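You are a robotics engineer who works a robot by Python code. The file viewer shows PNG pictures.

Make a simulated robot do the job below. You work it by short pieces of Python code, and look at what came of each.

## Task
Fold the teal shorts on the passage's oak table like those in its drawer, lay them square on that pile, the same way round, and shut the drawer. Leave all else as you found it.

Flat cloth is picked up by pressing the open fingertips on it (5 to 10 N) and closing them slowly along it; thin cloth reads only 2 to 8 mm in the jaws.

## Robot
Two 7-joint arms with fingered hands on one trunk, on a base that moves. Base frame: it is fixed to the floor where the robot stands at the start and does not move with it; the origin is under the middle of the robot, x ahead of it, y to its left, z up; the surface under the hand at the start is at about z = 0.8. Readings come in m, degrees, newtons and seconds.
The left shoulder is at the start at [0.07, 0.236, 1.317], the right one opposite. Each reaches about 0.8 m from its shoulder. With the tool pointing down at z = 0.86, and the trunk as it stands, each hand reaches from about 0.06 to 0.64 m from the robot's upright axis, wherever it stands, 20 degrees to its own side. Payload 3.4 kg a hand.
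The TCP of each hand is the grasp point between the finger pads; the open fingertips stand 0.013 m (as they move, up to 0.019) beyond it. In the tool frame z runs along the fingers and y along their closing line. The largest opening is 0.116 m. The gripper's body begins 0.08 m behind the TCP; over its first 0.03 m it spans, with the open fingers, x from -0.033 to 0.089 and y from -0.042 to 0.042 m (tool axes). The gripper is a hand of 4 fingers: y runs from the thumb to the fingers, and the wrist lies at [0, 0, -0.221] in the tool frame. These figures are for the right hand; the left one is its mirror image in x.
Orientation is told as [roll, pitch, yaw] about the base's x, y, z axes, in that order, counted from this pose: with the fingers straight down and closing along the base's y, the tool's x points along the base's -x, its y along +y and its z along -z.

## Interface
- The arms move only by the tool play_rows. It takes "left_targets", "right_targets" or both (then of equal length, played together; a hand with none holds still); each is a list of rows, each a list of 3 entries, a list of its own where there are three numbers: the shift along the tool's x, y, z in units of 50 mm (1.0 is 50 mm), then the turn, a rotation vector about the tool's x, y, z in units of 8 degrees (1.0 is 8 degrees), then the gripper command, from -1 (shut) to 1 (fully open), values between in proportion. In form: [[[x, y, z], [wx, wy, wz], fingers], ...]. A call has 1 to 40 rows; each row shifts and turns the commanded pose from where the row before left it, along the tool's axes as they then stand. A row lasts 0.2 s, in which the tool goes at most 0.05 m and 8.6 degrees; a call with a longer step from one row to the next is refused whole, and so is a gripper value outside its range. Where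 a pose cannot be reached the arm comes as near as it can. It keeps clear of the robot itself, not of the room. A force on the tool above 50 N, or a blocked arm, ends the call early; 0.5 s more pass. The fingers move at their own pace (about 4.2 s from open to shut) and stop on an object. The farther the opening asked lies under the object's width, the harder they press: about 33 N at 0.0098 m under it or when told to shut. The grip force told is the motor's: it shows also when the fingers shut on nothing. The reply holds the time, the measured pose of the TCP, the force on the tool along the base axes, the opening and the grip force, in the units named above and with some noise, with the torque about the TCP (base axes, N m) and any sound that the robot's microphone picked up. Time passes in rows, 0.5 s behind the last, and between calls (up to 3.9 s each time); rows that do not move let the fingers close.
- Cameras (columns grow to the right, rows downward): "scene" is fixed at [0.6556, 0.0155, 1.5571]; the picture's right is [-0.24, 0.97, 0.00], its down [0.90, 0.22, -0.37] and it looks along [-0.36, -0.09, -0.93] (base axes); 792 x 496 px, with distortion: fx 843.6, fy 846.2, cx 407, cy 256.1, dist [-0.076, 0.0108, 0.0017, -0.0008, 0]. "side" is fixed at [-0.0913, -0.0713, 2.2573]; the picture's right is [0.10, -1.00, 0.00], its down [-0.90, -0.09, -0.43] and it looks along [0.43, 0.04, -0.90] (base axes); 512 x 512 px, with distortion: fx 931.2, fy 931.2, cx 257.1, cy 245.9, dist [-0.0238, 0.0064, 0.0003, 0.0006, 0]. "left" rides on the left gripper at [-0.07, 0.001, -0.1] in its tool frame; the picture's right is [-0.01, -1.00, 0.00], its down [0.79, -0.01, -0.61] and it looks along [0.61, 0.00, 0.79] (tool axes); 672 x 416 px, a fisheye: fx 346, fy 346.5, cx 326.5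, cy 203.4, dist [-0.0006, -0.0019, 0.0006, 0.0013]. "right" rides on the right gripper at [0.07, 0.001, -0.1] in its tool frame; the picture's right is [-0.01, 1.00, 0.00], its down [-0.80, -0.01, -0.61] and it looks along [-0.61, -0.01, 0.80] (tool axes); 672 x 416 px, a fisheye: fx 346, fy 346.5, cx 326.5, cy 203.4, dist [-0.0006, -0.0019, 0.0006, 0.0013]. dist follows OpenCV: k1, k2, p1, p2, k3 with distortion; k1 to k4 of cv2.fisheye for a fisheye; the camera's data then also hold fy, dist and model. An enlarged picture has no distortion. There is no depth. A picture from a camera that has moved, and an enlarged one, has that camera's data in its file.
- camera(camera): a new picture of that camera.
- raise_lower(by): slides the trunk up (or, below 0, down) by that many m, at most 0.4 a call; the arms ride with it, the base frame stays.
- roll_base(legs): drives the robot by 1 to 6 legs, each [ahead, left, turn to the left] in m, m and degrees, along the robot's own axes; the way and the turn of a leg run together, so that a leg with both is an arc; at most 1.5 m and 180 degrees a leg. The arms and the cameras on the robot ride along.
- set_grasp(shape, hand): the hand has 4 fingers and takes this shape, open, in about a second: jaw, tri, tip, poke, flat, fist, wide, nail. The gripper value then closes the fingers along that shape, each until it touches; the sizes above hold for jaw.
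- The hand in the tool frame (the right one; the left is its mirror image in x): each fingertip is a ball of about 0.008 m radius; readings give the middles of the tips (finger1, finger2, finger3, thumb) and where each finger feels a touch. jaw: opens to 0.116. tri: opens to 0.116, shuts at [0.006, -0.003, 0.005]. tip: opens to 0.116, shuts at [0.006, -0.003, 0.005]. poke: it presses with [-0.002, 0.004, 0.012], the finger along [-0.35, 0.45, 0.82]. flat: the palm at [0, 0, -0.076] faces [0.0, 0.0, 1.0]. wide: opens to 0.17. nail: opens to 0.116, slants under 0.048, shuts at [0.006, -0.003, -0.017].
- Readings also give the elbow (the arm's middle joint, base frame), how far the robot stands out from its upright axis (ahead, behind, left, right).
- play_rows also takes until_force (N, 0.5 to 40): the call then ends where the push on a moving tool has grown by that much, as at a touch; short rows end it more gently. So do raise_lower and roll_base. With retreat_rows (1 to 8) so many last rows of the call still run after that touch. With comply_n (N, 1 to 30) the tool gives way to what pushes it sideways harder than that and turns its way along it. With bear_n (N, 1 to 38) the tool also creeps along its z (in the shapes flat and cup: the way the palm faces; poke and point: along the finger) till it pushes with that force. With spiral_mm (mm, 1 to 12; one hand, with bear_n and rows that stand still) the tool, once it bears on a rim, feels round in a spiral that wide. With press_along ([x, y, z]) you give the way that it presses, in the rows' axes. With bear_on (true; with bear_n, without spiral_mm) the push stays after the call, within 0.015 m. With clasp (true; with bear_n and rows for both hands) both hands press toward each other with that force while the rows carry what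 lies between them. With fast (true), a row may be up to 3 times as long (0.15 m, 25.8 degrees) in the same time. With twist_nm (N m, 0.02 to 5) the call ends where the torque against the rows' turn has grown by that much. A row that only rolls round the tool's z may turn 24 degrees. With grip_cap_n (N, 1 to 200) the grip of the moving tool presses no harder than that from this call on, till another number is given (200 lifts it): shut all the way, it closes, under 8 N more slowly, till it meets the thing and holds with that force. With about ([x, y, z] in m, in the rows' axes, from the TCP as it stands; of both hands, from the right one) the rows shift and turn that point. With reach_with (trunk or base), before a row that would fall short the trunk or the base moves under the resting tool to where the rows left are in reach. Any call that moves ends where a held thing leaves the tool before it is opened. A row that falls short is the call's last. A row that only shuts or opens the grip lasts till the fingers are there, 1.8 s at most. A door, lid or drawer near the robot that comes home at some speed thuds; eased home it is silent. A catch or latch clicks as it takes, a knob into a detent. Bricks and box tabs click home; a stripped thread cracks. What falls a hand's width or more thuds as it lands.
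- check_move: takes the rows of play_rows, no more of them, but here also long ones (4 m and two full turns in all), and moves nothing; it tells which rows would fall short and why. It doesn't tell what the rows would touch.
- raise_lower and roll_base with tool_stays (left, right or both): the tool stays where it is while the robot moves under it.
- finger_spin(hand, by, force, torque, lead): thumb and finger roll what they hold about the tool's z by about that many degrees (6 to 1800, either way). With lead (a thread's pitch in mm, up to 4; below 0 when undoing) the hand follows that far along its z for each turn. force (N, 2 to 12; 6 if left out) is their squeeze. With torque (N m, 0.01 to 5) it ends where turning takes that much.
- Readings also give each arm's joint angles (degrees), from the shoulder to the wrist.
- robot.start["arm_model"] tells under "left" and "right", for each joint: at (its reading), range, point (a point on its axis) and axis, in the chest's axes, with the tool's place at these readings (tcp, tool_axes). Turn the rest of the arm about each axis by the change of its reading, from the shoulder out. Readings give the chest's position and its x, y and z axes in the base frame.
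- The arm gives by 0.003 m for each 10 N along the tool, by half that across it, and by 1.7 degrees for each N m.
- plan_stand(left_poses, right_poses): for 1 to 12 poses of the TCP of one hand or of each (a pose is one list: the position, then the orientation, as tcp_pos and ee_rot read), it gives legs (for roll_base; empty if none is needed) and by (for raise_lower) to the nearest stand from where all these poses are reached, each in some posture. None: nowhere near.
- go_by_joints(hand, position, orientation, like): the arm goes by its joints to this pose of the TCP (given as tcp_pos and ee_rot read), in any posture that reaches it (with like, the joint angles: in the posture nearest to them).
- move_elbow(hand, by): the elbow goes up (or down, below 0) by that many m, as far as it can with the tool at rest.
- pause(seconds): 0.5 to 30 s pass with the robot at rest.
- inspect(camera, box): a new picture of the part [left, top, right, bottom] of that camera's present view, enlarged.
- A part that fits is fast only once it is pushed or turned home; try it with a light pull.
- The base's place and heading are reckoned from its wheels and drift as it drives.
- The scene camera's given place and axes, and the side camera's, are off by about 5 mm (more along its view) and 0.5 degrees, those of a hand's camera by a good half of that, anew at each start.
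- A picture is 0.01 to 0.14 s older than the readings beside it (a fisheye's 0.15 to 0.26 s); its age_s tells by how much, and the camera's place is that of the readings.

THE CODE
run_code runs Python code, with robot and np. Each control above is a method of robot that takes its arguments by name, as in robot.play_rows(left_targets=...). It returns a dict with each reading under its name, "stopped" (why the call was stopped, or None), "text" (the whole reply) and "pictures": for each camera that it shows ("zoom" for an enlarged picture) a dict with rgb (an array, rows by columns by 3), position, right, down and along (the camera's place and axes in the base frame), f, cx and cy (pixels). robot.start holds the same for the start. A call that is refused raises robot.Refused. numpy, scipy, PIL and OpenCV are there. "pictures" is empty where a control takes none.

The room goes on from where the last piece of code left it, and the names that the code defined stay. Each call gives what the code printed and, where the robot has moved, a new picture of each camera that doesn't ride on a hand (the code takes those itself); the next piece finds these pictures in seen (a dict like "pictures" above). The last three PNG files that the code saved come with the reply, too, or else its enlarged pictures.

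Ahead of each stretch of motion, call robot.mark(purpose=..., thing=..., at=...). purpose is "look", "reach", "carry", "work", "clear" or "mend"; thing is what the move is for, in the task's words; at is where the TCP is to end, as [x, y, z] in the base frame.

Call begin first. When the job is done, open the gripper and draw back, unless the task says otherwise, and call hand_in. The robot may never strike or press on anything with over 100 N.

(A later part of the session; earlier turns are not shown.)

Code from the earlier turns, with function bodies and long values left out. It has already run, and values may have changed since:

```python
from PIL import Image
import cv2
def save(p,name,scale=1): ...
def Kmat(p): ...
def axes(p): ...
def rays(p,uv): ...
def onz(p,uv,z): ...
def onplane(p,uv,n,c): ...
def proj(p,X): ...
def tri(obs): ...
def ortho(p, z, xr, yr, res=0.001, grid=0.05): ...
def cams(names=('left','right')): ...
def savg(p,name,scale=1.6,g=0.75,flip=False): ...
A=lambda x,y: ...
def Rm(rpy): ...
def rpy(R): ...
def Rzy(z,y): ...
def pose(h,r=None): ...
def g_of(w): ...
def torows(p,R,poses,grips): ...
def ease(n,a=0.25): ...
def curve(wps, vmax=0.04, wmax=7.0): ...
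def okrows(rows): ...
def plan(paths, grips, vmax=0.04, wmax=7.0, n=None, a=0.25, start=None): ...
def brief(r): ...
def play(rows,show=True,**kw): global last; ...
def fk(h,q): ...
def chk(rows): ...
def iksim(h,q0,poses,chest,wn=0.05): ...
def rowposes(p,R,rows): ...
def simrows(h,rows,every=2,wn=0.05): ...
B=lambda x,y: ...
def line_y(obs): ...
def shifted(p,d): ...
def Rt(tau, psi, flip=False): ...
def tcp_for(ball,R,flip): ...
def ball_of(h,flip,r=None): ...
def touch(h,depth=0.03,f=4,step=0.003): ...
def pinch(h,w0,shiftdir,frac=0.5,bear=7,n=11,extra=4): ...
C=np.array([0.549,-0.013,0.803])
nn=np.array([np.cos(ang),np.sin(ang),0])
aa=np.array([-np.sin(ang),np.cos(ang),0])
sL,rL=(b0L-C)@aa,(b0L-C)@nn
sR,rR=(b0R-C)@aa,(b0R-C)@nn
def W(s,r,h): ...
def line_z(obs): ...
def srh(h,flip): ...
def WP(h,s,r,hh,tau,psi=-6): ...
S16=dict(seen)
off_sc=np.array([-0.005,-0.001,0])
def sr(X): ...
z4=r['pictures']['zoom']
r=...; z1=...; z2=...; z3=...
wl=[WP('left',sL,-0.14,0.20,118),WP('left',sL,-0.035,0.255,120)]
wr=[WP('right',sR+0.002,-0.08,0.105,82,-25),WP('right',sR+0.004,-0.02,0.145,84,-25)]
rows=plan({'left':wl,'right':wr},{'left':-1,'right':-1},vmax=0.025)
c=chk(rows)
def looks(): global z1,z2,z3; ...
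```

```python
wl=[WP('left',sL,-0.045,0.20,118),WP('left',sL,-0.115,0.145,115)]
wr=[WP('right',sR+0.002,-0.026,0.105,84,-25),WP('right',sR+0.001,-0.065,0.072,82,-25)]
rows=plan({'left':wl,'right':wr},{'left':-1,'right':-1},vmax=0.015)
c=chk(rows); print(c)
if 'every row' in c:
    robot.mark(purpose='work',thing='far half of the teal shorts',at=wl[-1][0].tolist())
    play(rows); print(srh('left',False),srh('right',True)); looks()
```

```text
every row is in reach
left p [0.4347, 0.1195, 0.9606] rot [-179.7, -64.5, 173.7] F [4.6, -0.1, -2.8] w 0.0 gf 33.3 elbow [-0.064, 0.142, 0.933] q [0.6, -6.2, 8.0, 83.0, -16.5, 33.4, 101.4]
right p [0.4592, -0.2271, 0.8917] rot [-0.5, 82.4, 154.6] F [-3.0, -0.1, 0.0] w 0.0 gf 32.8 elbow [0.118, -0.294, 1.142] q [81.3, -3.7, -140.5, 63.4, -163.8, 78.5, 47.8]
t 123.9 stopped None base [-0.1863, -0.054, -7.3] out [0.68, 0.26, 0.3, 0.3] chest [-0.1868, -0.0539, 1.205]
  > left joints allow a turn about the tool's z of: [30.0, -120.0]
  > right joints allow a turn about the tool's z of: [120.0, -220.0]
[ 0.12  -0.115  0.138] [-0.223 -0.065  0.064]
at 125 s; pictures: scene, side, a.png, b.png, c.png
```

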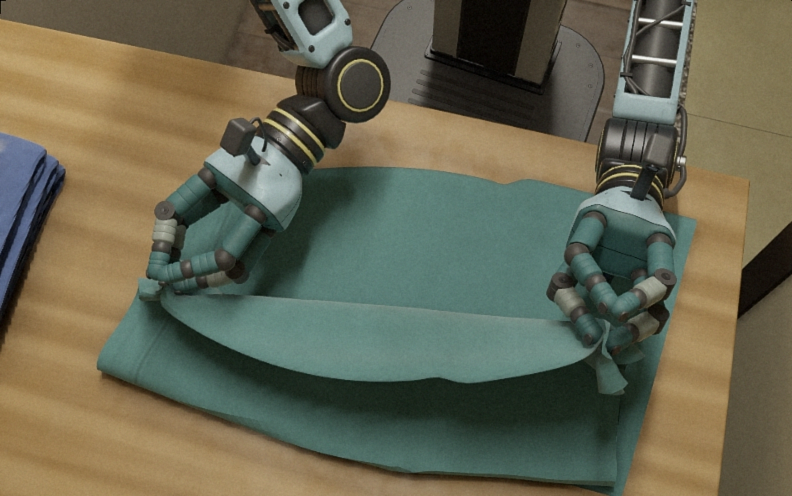

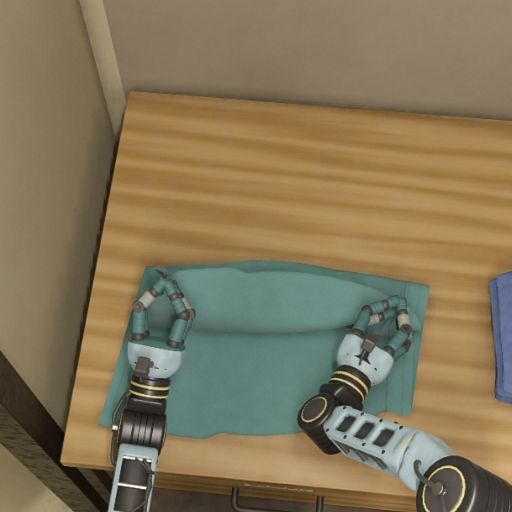

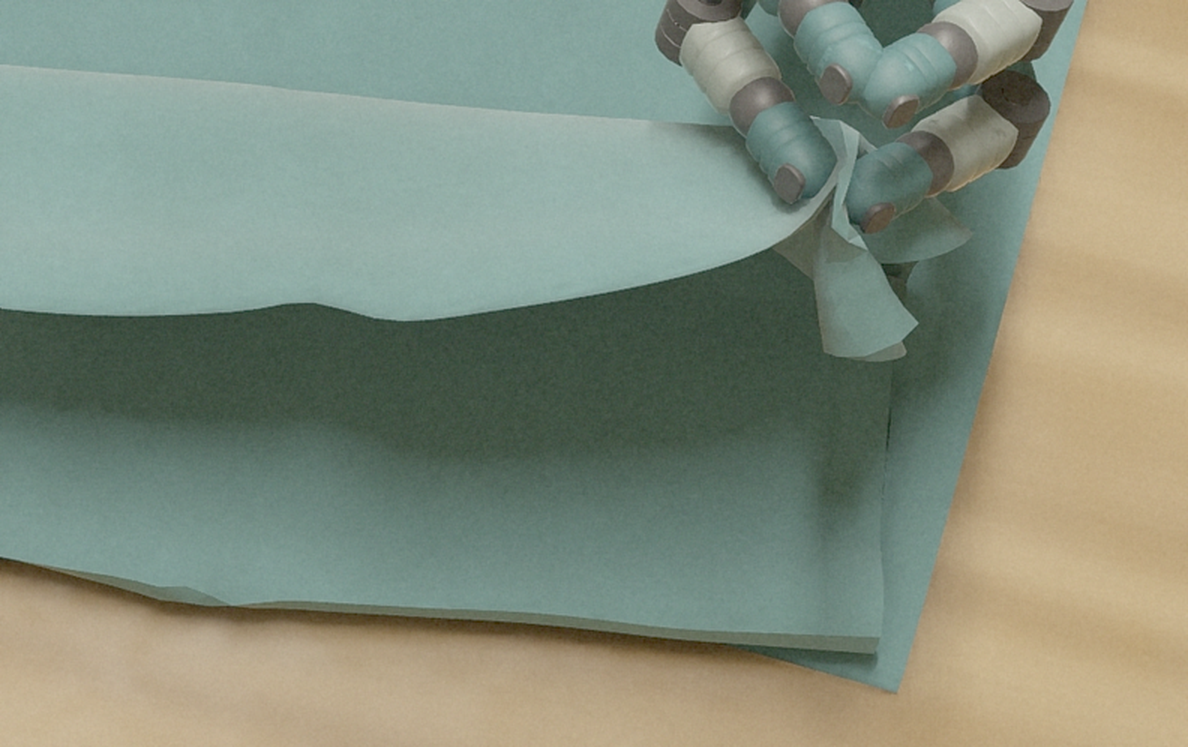

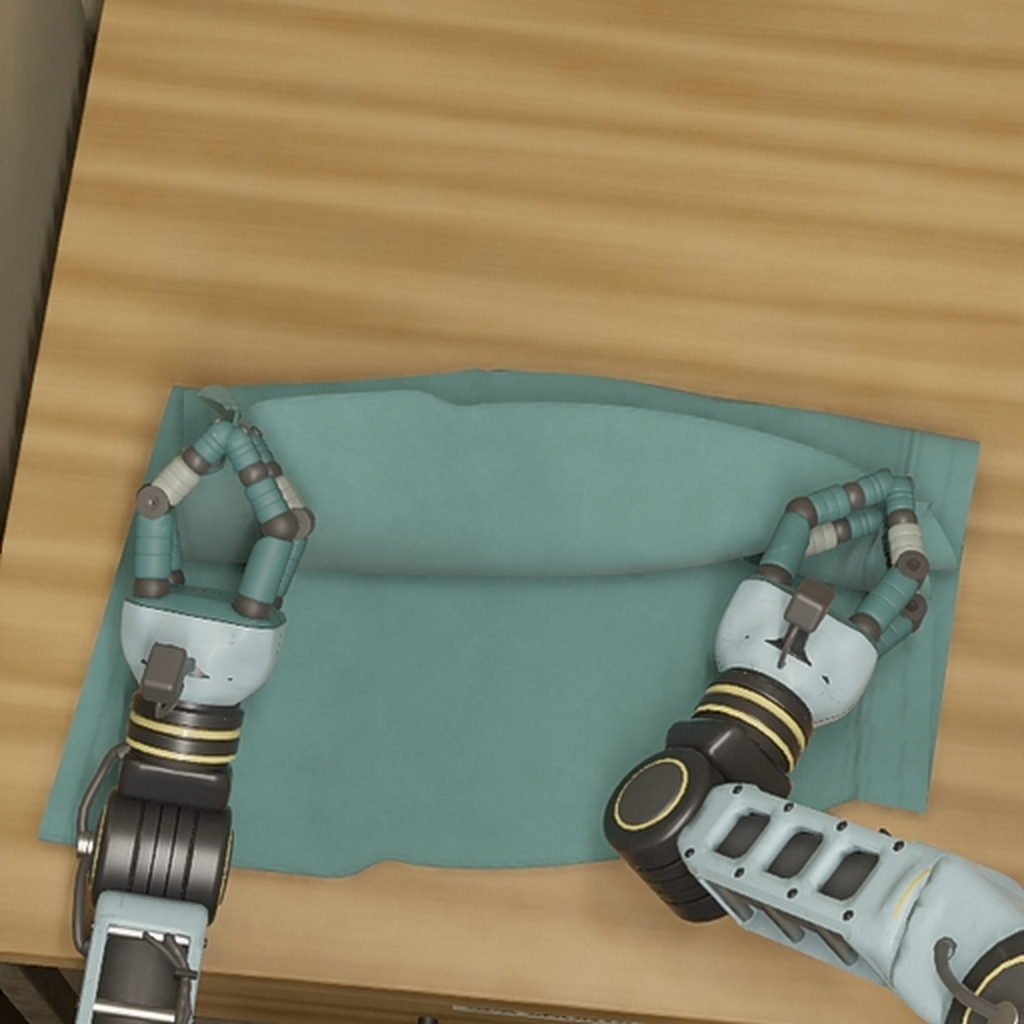

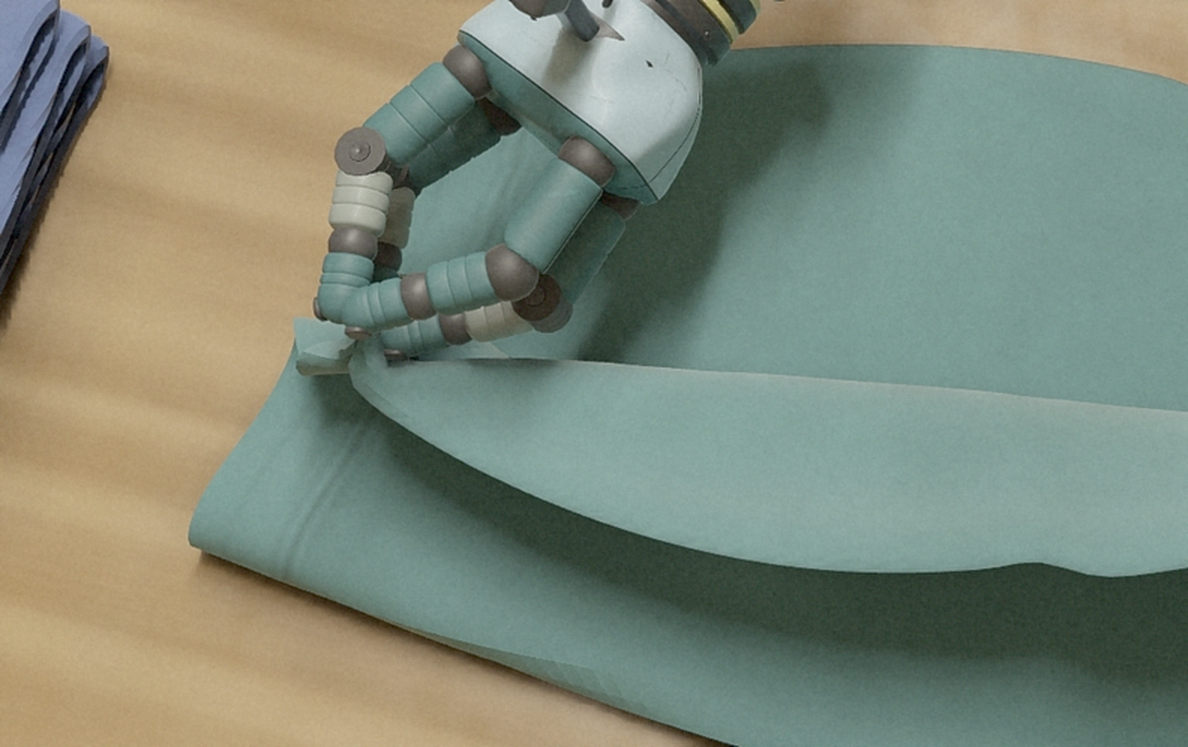

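```python
wl=[WP('left',sL,-0.205,0.098,104)]
wr=[WP('right',sR,-0.106,0.052,82,-25)]
rows=plan({'left':wl,'right':wr},{'left':-1,'right':-1},vmax=0.015)
c=chk(rows); print(c)
if 'every row' in c:
    robot.mark(purpose='work',thing='far half of the teal shorts',at=wl[-1][0].tolist())
    play(rows); print(srh('left',False),srh('right',True)); looks()
def teal(im):
    im=np.asarray(im).astype(int); return (im[...,1]-im[...,0]>8)
def foldline(p,z=0.812,off=off_sc):
    out=[]
    for s_ in (-0.27,-0.22,-0.17,-0.12,-0.07,-0.02,0.02):
        rs=np.arange(0.05,-0.06,-0.0005); X=C+s_*aa+rs[:,None]*nn; X[:,2]=z
        uv=proj(p,X-off).round().astype(int); ok=(uv[:,1]<p['rgb'].shape[0])&(uv[:,0]<p['rgb'].shape[1])&(uv.min(1)>=0)
        m=teal(p['rgb'])[uv[ok,1],uv[ok,0]]; k=np.argmax(np.convolve(m,np.ones(6),'valid')==6); out.append((s_,round(float(rs[ok][k]),4)))
    return out
print(foldline(robot.camera(camera='scene')['pictures']['scene'])); print('first try',foldline(S16['scene']))
```

```text
every row is in reach
left p [0.3475, 0.1282, 0.9154] rot [-180.0, -76.1, 174.0] F [5.1, -0.5, -2.5] w 0.0 gf 33.6 elbow [-0.163, 0.151, 0.941] q [-20.3, -6.8, 6.0, 101.6, -19.3, 24.3, 105.2]
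right p [0.4184, -0.2237, 0.8721] rot [1.7, 82.0, 156.8] F [-2.2, 0.1, -0.2] w 0.0 gf 33.0 elbow [0.117, -0.299, 1.138] q [80.4, -2.6, -141.6, 71.2, -164.9, 85.3, 51.0]
t 129.6 stopped None base [-0.1863, -0.054, -7.3] out [0.64, 0.26, 0.3, 0.3] chest [-0.1874, -0.0538, 1.2055]
  > left joints allow a turn about the tool's z of: [20.0, -130.0]
  > right joints allow a turn about the tool's z of: [120.0, -220.0]
[ 0.12  -0.206  0.09 ] [-0.224 -0.106  0.045]
[(-0.27, 0.011), (-0.22, 0.013), (-0.17, 0.015), (-0.12, 0.0135), (-0.07, 0.012), (-0.02, 0.0105), (0.02, 0.0025)]
first try [(-0.27, -0.0205), (-0.22, -0.0165), (-0.17, -0.0165), (-0.12, -0.016), (-0.07, -0.016), (-0.02, -0.016), (0.02, -0.0155)]
at 132 s; pictures: scene, side, a.png, b.png, c.png
```

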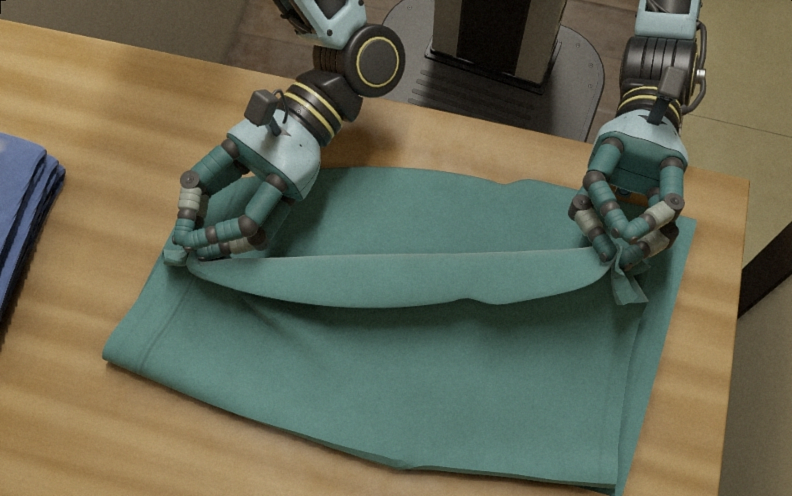

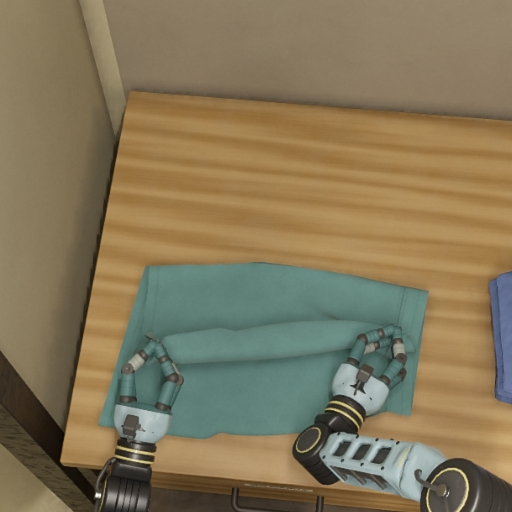

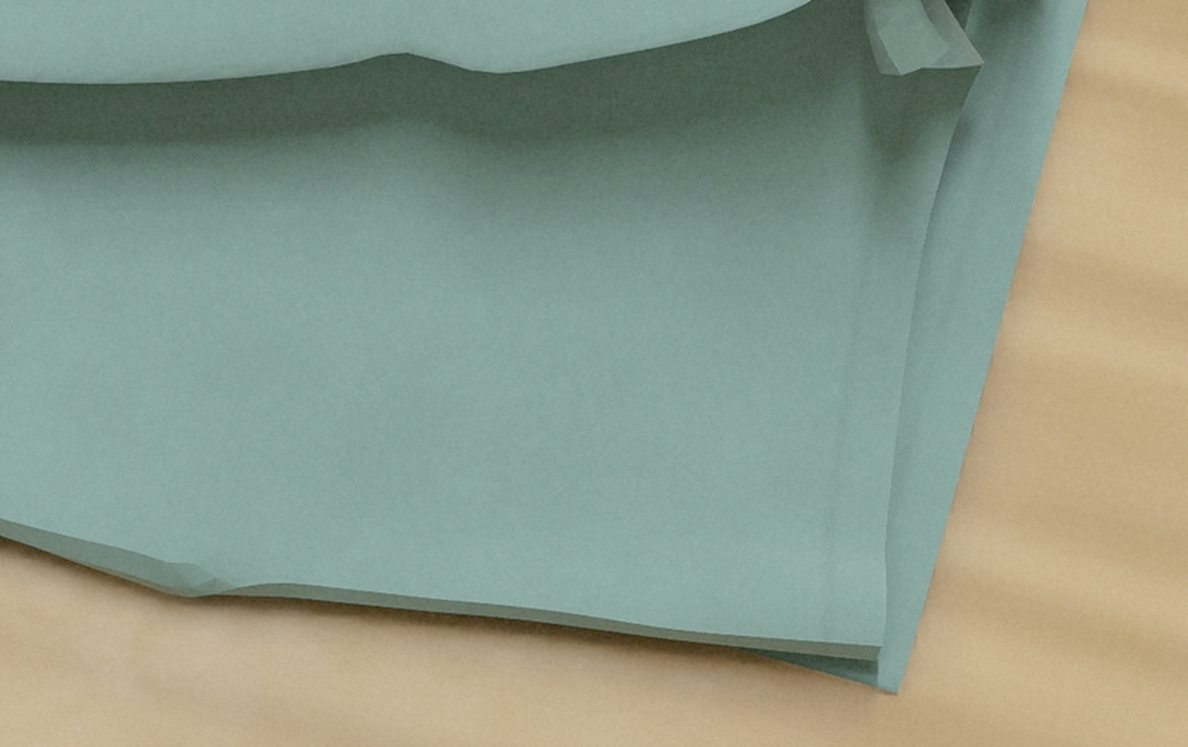

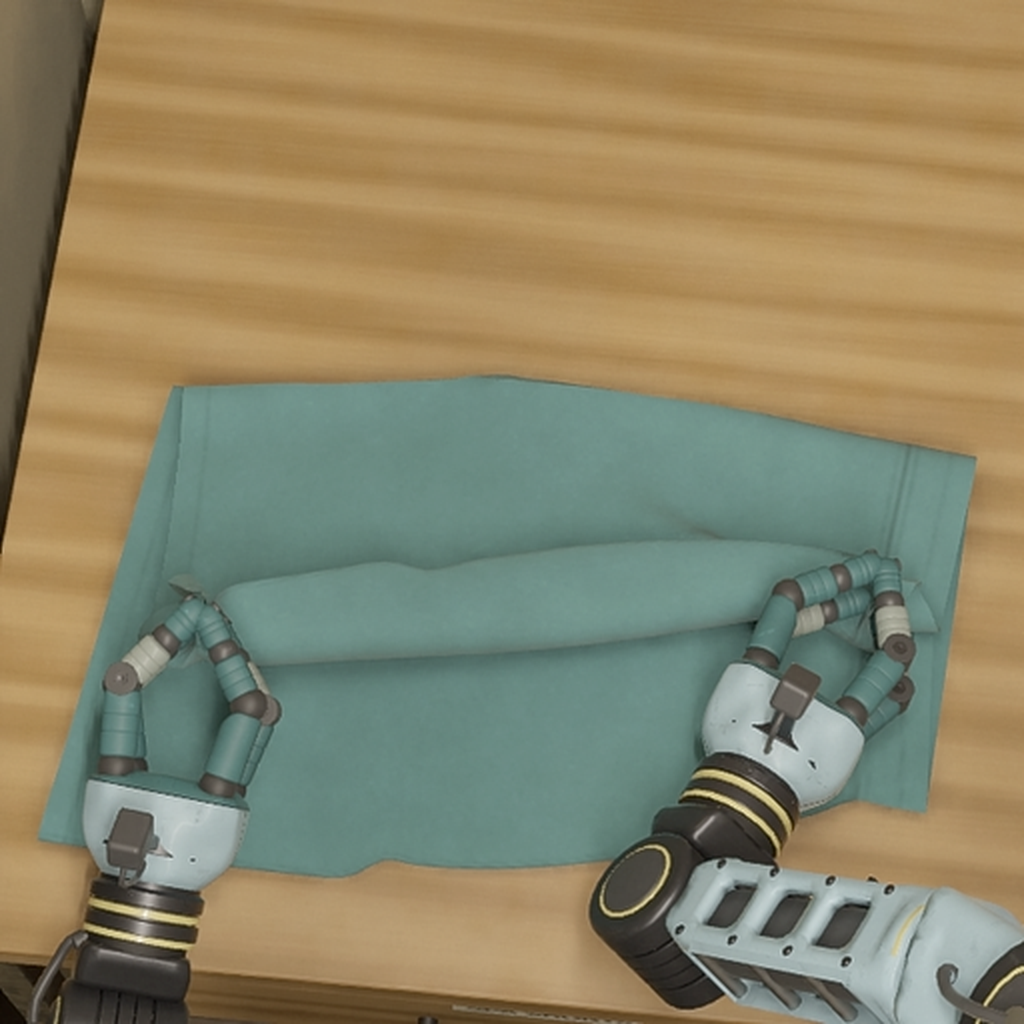

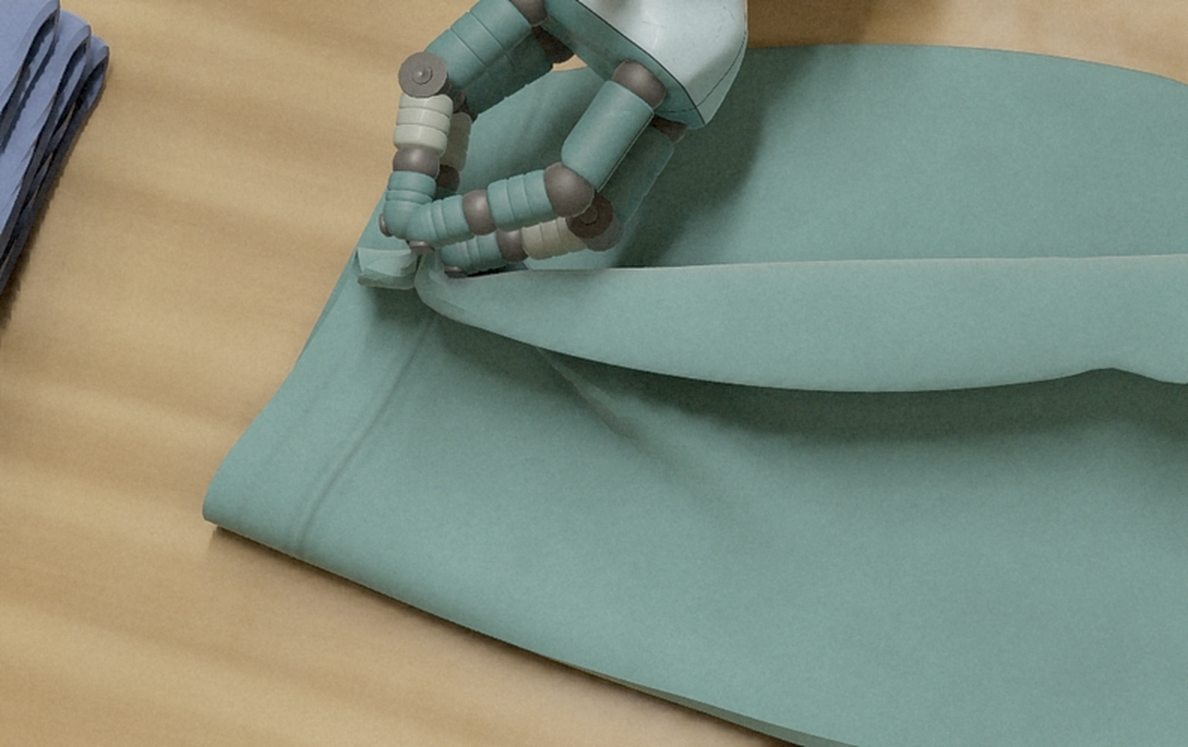

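```python
wl=[WP('left',sL+0.003,-0.25,0.062,93)]
wr=[WP('right',sR+0.002,-0.136,0.046,80,-25)]
rows=plan({'left':wl,'right':wr},{'left':-1,'right':-1},vmax=0.01,wmax=2.5)
c=chk(rows); print(c)
if 'every row' in c:
    robot.mark(purpose='work',thing='far half of the teal shorts',at=wl[-1][0].tolist())
    play(rows); print(srh('left',False),srh('right',True)); looks()
    print(foldline(robot.camera(camera='scene')['pictures']['scene']))
```

```text
every row is in reach
left p [0.3072, 0.1352, 0.8814] rot [178.4, -86.9, 175.6] F [4.8, -0.9, -2.1] w 0.0 gf 32.7 elbow [-0.207, 0.167, 0.956] q [-30.4, -4.3, 4.0, 109.8, -19.0, 14.8, 106.9]
right p [0.3897, -0.2179, 0.866] rot [-0.7, 80.1, 154.3] F [-2.1, 0.6, -0.6] w 0.0 gf 33.6 elbow [0.118, -0.304, 1.141] q [81.1, -1.5, -140.9, 78.1, -164.3, 89.5, 52.3]
t 135.7 stopped None base [-0.1863, -0.054, -7.3] out [0.62, 0.26, 0.3, 0.3] chest [-0.1876, -0.0538, 1.2055]
  > left joints allow a turn about the tool's z of: [40.0, -140.0]
  > right joints allow a turn about the tool's z of: [120.0, -230.0]
[ 0.123 -0.25   0.055] [-0.221 -0.136  0.038]
[(-0.27, -0.006), (-0.22, -0.0055), (-0.17, -0.0055), (-0.12, -0.005), (-0.07, -0.0055), (-0.02, -0.003), (0.02, -0.0155)]
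at 138 s; pictures: scene, side, a.png, b.png, c.png
```

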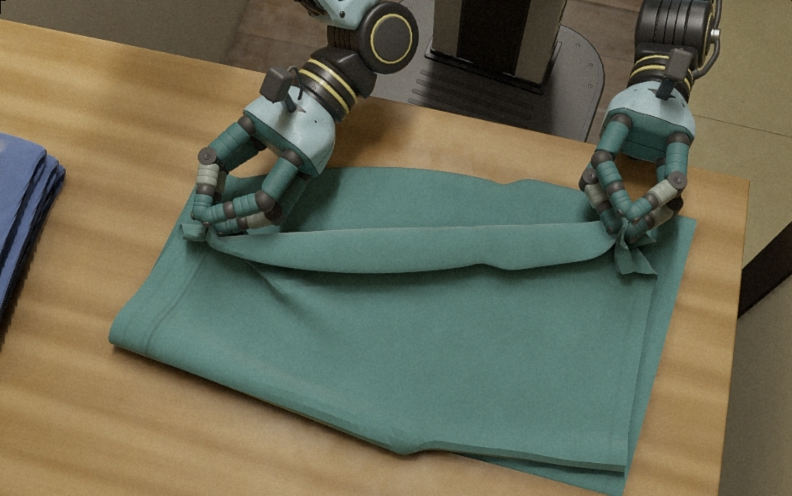

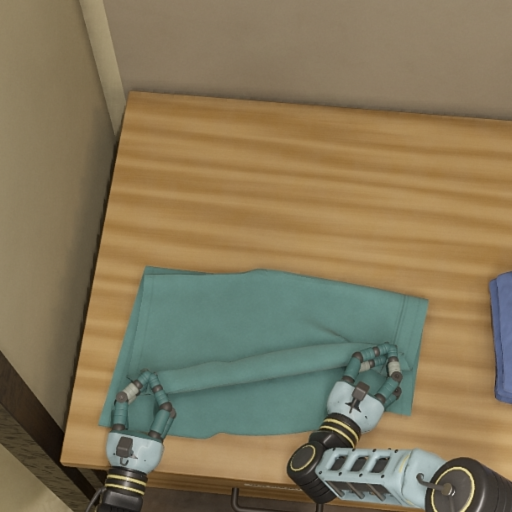

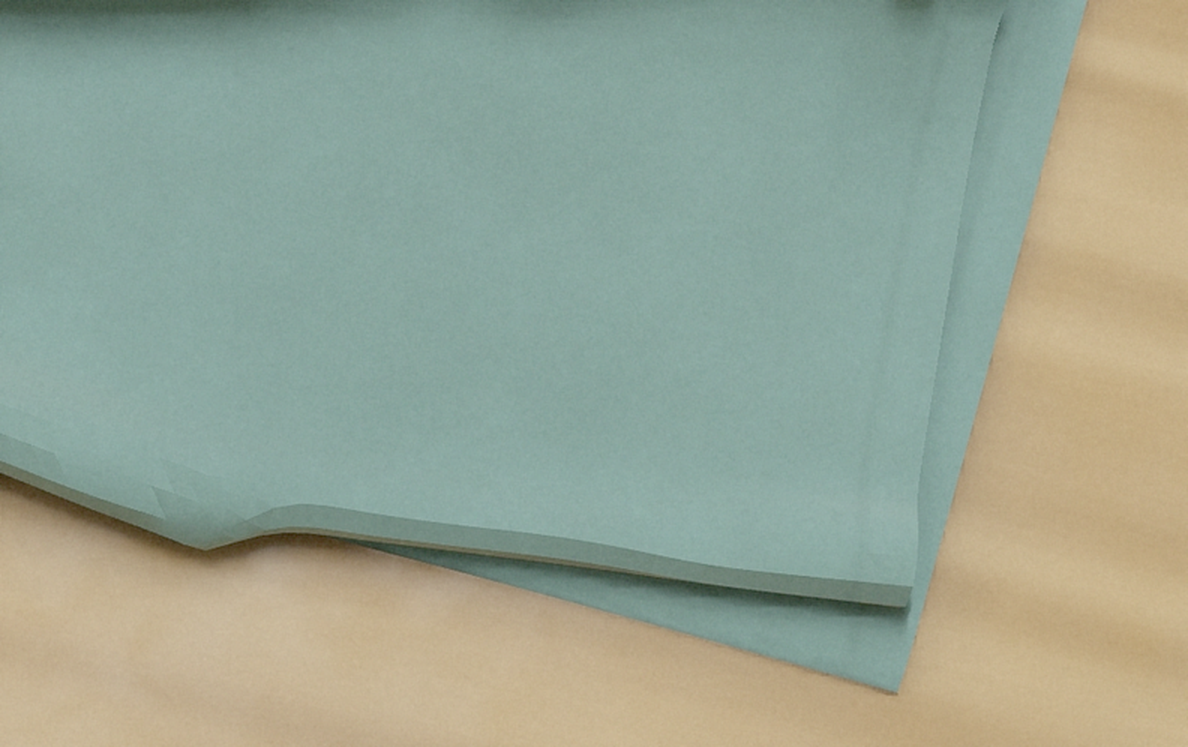

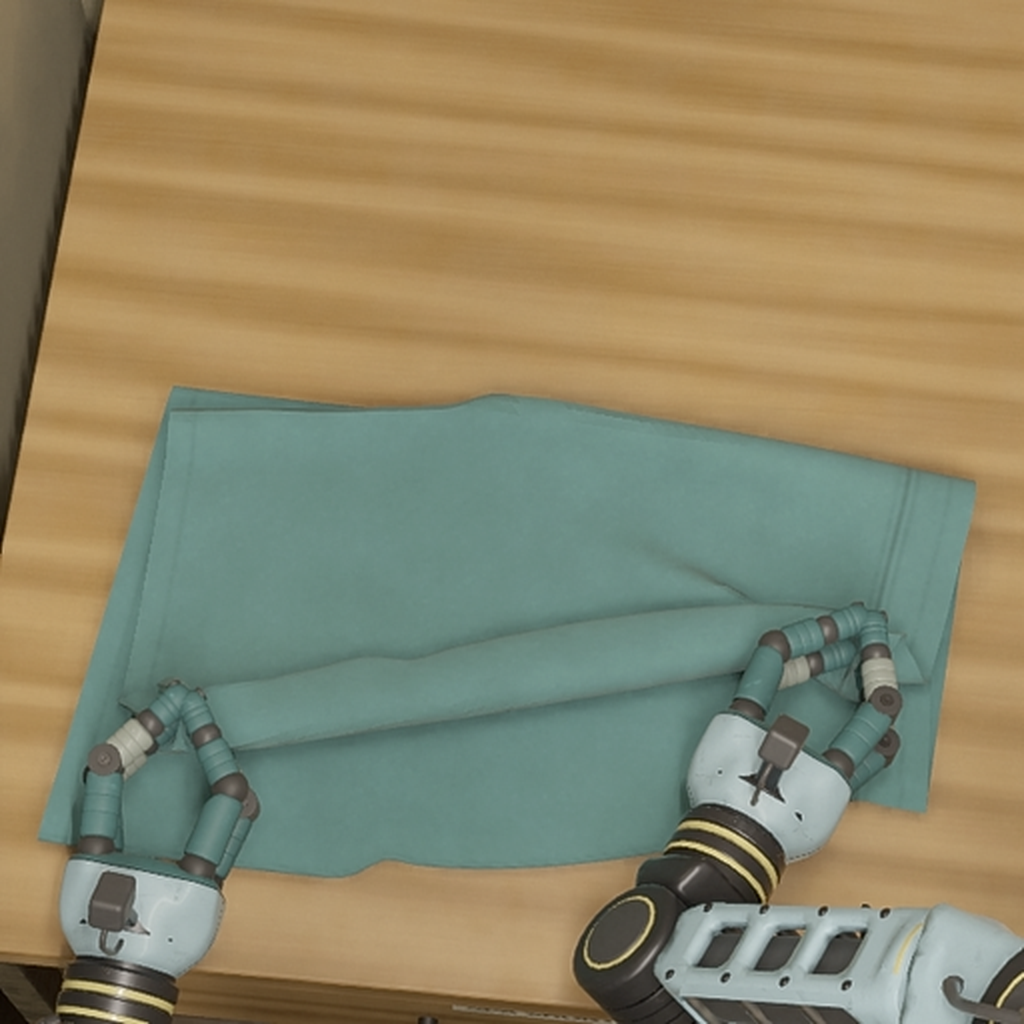

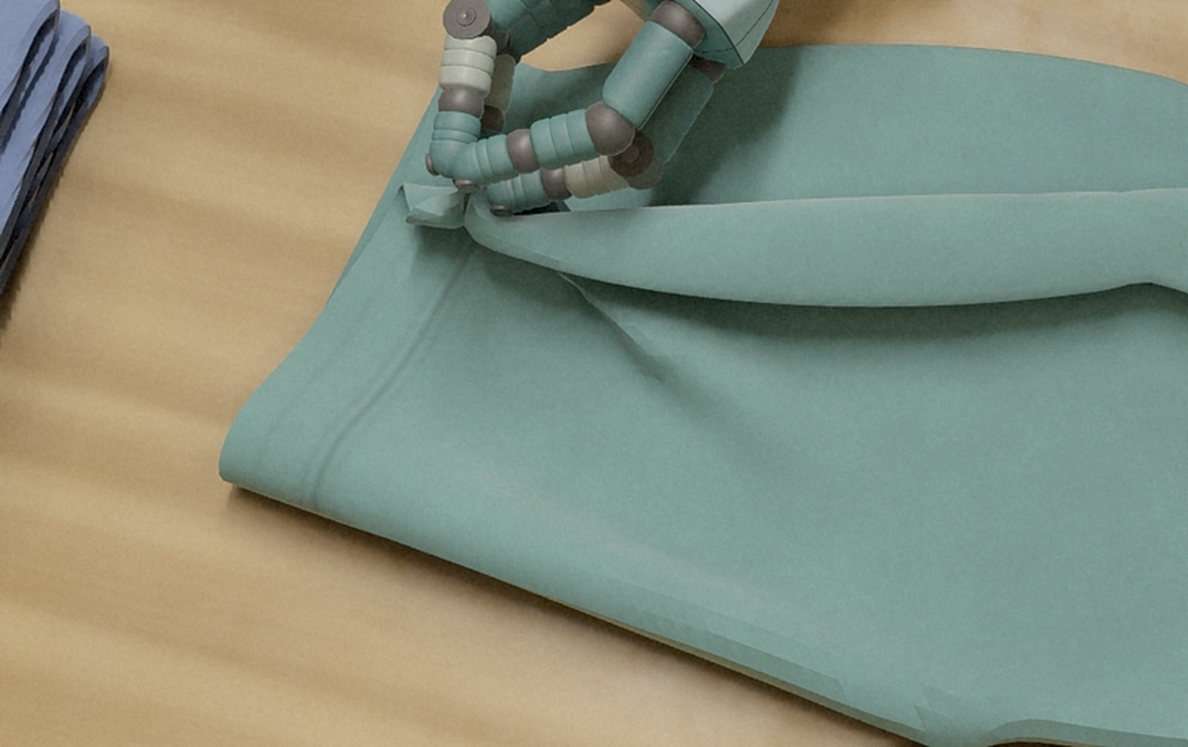

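```python
pl,Rl_=pose('left'); pr,Rr_=pose('right')
g=g_of(0.035)
hold=[[[0,0,0],[0,0,0],g]]*3
rb=plan({'left':[(pl+[-0.05,0.003,0.02],Rt(88,-6)),(pl+[-0.075,0.0,0.07],Rt(75,-6))],'right':[(pr+[-0.045,0.008,0.02],Rt(76,-25,True)),(pr+[-0.06,0.0,0.075],Rt(62,-22,True))]},{'left':g,'right':g},vmax=0.025)
rows={k:hold+v for k,v in rb.items()}
c=chk(rows); print(c)
if 'every row' in c:
    robot.mark(purpose='clear',thing='teal shorts',at=(pl+[-0.075,0,0.07]).tolist())
    play(rows); GR={'left':g,'right':g}; looks()
    print(foldline(robot.camera(camera='scene')['pictures']['scene']))
```

```text
left hand would fall short: row 9 (row 9: joint 4 at its end (1 is at the shoulder); short by 0.007 m and 1.0 degrees; the last pose is in reach with the trunk moved by 0.05 m; with reach_with the robot looks for a place from which the rows are in reach)
at 140 s; pictures: scene, side
```

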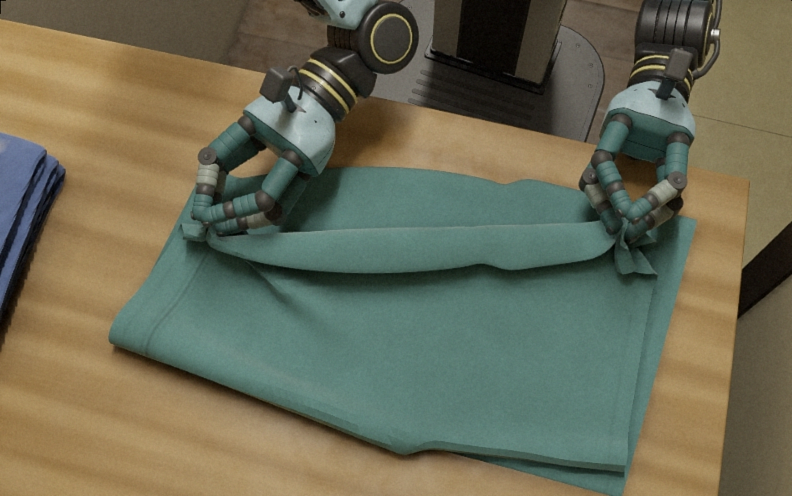

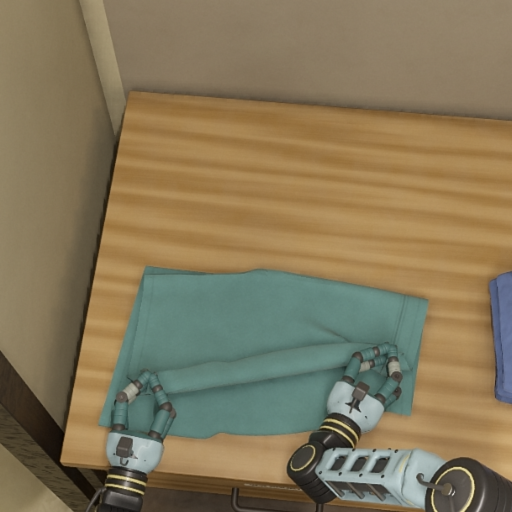

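```python
rb=plan({'left':[(pl+[-0.04,0.003,0.015],Rt(90,-6)),(pl+[-0.065,0.003,0.045],Rt(85,-6))],'right':[(pr+[-0.045,0.008,0.02],Rt(76,-25,True)),(pr+[-0.06,0.0,0.065],Rt(64,-22,True))]},{'left':g,'right':g},vmax=0.025)
rows={k:hold+v for k,v in rb.items()}
c=chk(rows); print(c)
if 'every row' in c:
    robot.mark(purpose='clear',thing='teal shorts',at=(pl+[-0.065,0,0.045]).tolist())
    play(rows); GR={'left':g,'right':g}; looks()
    print(foldline(robot.camera(camera='scene')['pictures']['scene']))
```

```text
every row is in reach
left p [0.242, 0.1373, 0.926] rot [1.0, -84.7, -7.0] F [4.0, -1.5, -1.8] w 0.0356 gf 0.0 elbow [-0.277, 0.191, 1.003] q [-48.5, -0.8, 0.7, 133.3, -17.9, 0.0, 107.7]
right p [0.3296, -0.2183, 0.9307] rot [0.0, 63.5, 157.7] F [-1.8, -0.2, -0.4] w 0.0348 gf 0.1 elbow [0.115, -0.369, 1.232] q [99.8, 12.7, -132.9, 110.9, -152.0, 87.6, 45.8]
t 144.9 stopped None base [-0.1863, -0.054, -7.3] out [0.57, 0.26, 0.3, 0.34] chest [-0.1882, -0.0539, 1.2053]
  > left joints allow a turn about the tool's z of: [360.0, -240.0]
  > right joints allow a turn about the tool's z of: [140.0, -230.0]
[(-0.27, -0.0055), (-0.22, -0.0045), (-0.17, -0.0055), (-0.12, -0.005), (-0.07, -0.005), (-0.02, -0.003), (0.02, -0.0155)]
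at 145 s; pictures: scene, side, a.png, b.png, c.png
```

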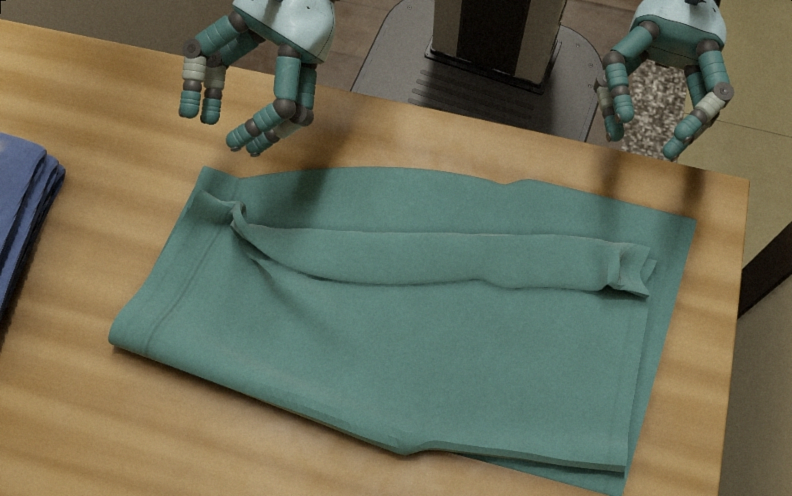

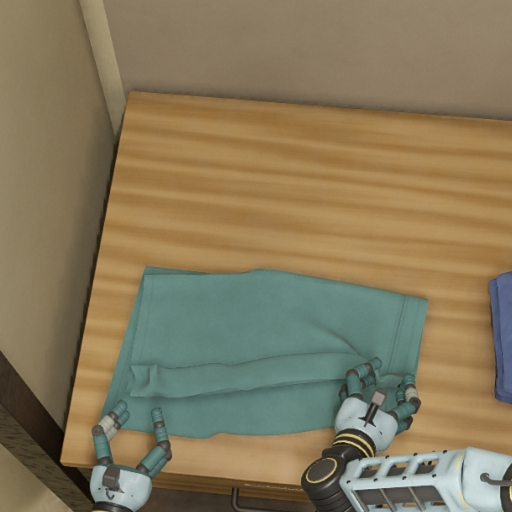

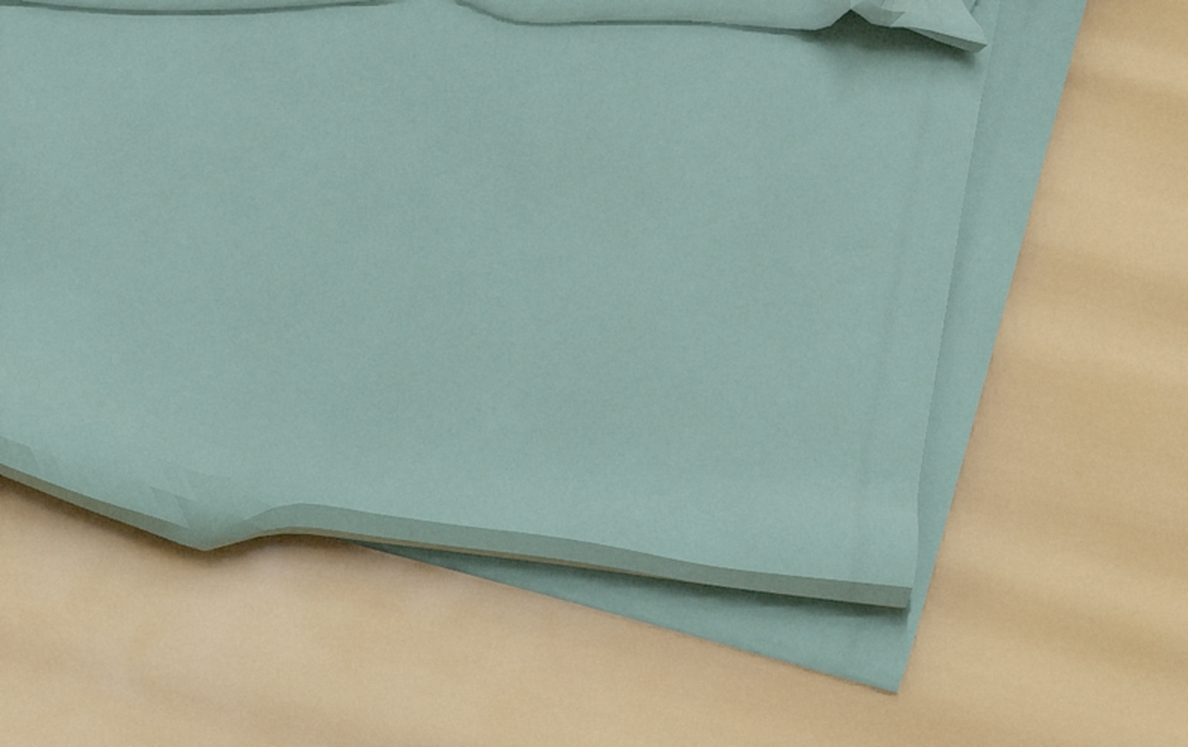

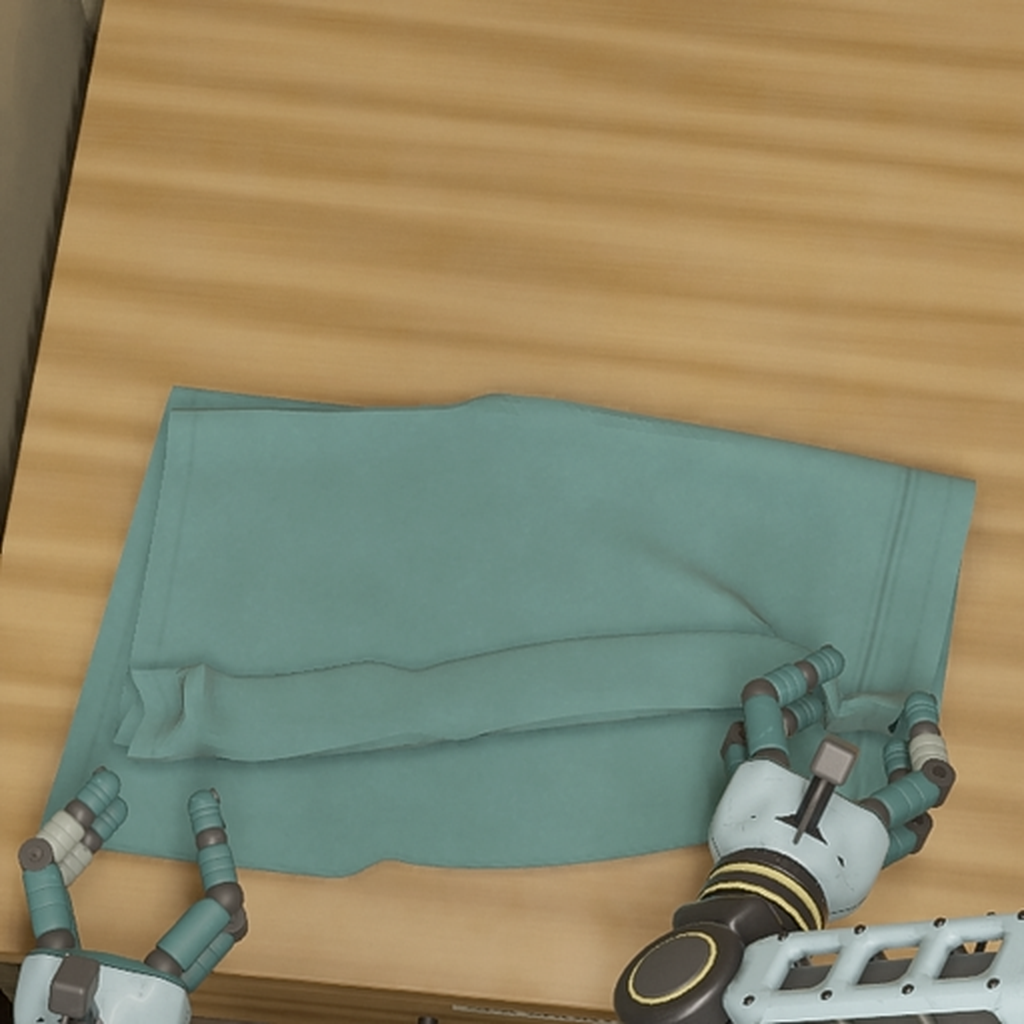

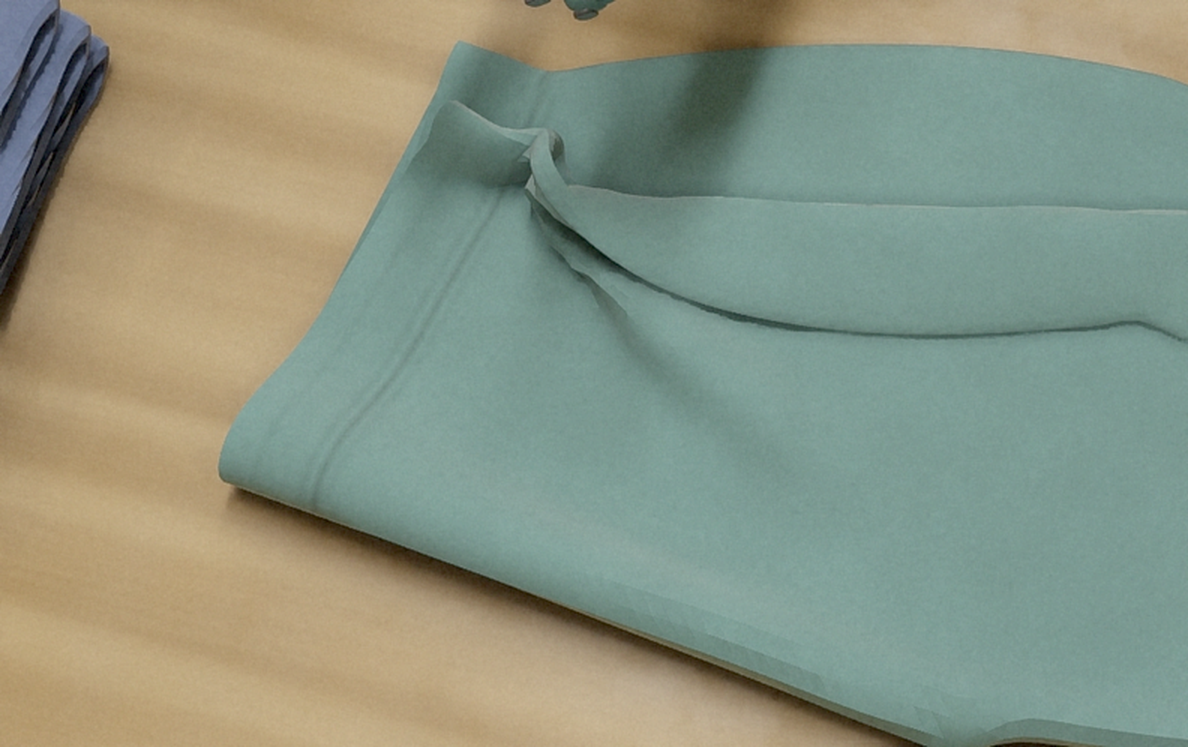

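```python
r=robot.inspect(camera='scene',box=[160,130,720,400]); zA=r['pictures']['zoom']
r=robot.inspect(camera='scene',box=[540,190,710,330]); zB=r['pictures']['zoom']; savg(zB,'b.png',1.3,0.9)
def orthoC(p,z,off,sr_=(-0.33,0.25),rr=(-0.37,0.05),res=0.0005,g=1.0):
    rs=np.arange(rr[1],rr[0],-res); ss=np.arange(sr_[1],sr_[0],-res); S_,R_=np.meshgrid(ss,rs)
    X=C+S_.reshape(-1,1)*aa+R_.reshape(-1,1)*nn; X[:,2]=z
    uv=proj(p,X-off).astype(np.float32).reshape(*S_.shape,2)
    im=cv2.remap(np.asarray(p['rgb']).astype(np.uint8),uv[...,0],uv[...,1],cv2.INTER_CUBIC); im=(255*(im/255.)**g).astype(np.uint8).copy(); ov=im.copy()
    for v in np.arange(np.ceil(rr[0]/0.05)*0.05,rr[1],0.05):
        k=int((rr[1]-v)/res); cv2.line(ov,(0,k),(im.shape[1],k),(255,255,255),1); [cv2.putText(I,'%.2f'%v,(2,k-2),0,0.45,(255,255,0),1) for I in (im,ov)]
    for v in np.arange(np.ceil(sr_[0]/0.05)*0.05,sr_[1],0.05):
        k=int((sr_[1]-v)/res); cv2.line(ov,(k,0),(k,im.shape[0]),(255,255,255),1); [cv2.putText(I,'%.2f'%v,(k+2,12),0,0.45,(255,255,0),1) for I in (im,ov)]
    return cv2.addWeighted(im,0.85,ov,0.15,0)
Image.fromarray(orthoC(zA,0.81,off_sc)).save('a.png')
P18=cams(); savg(P18['left'],'l.png')
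```

```text
at 145 s; pictures: b.png, a.png, l.png
```

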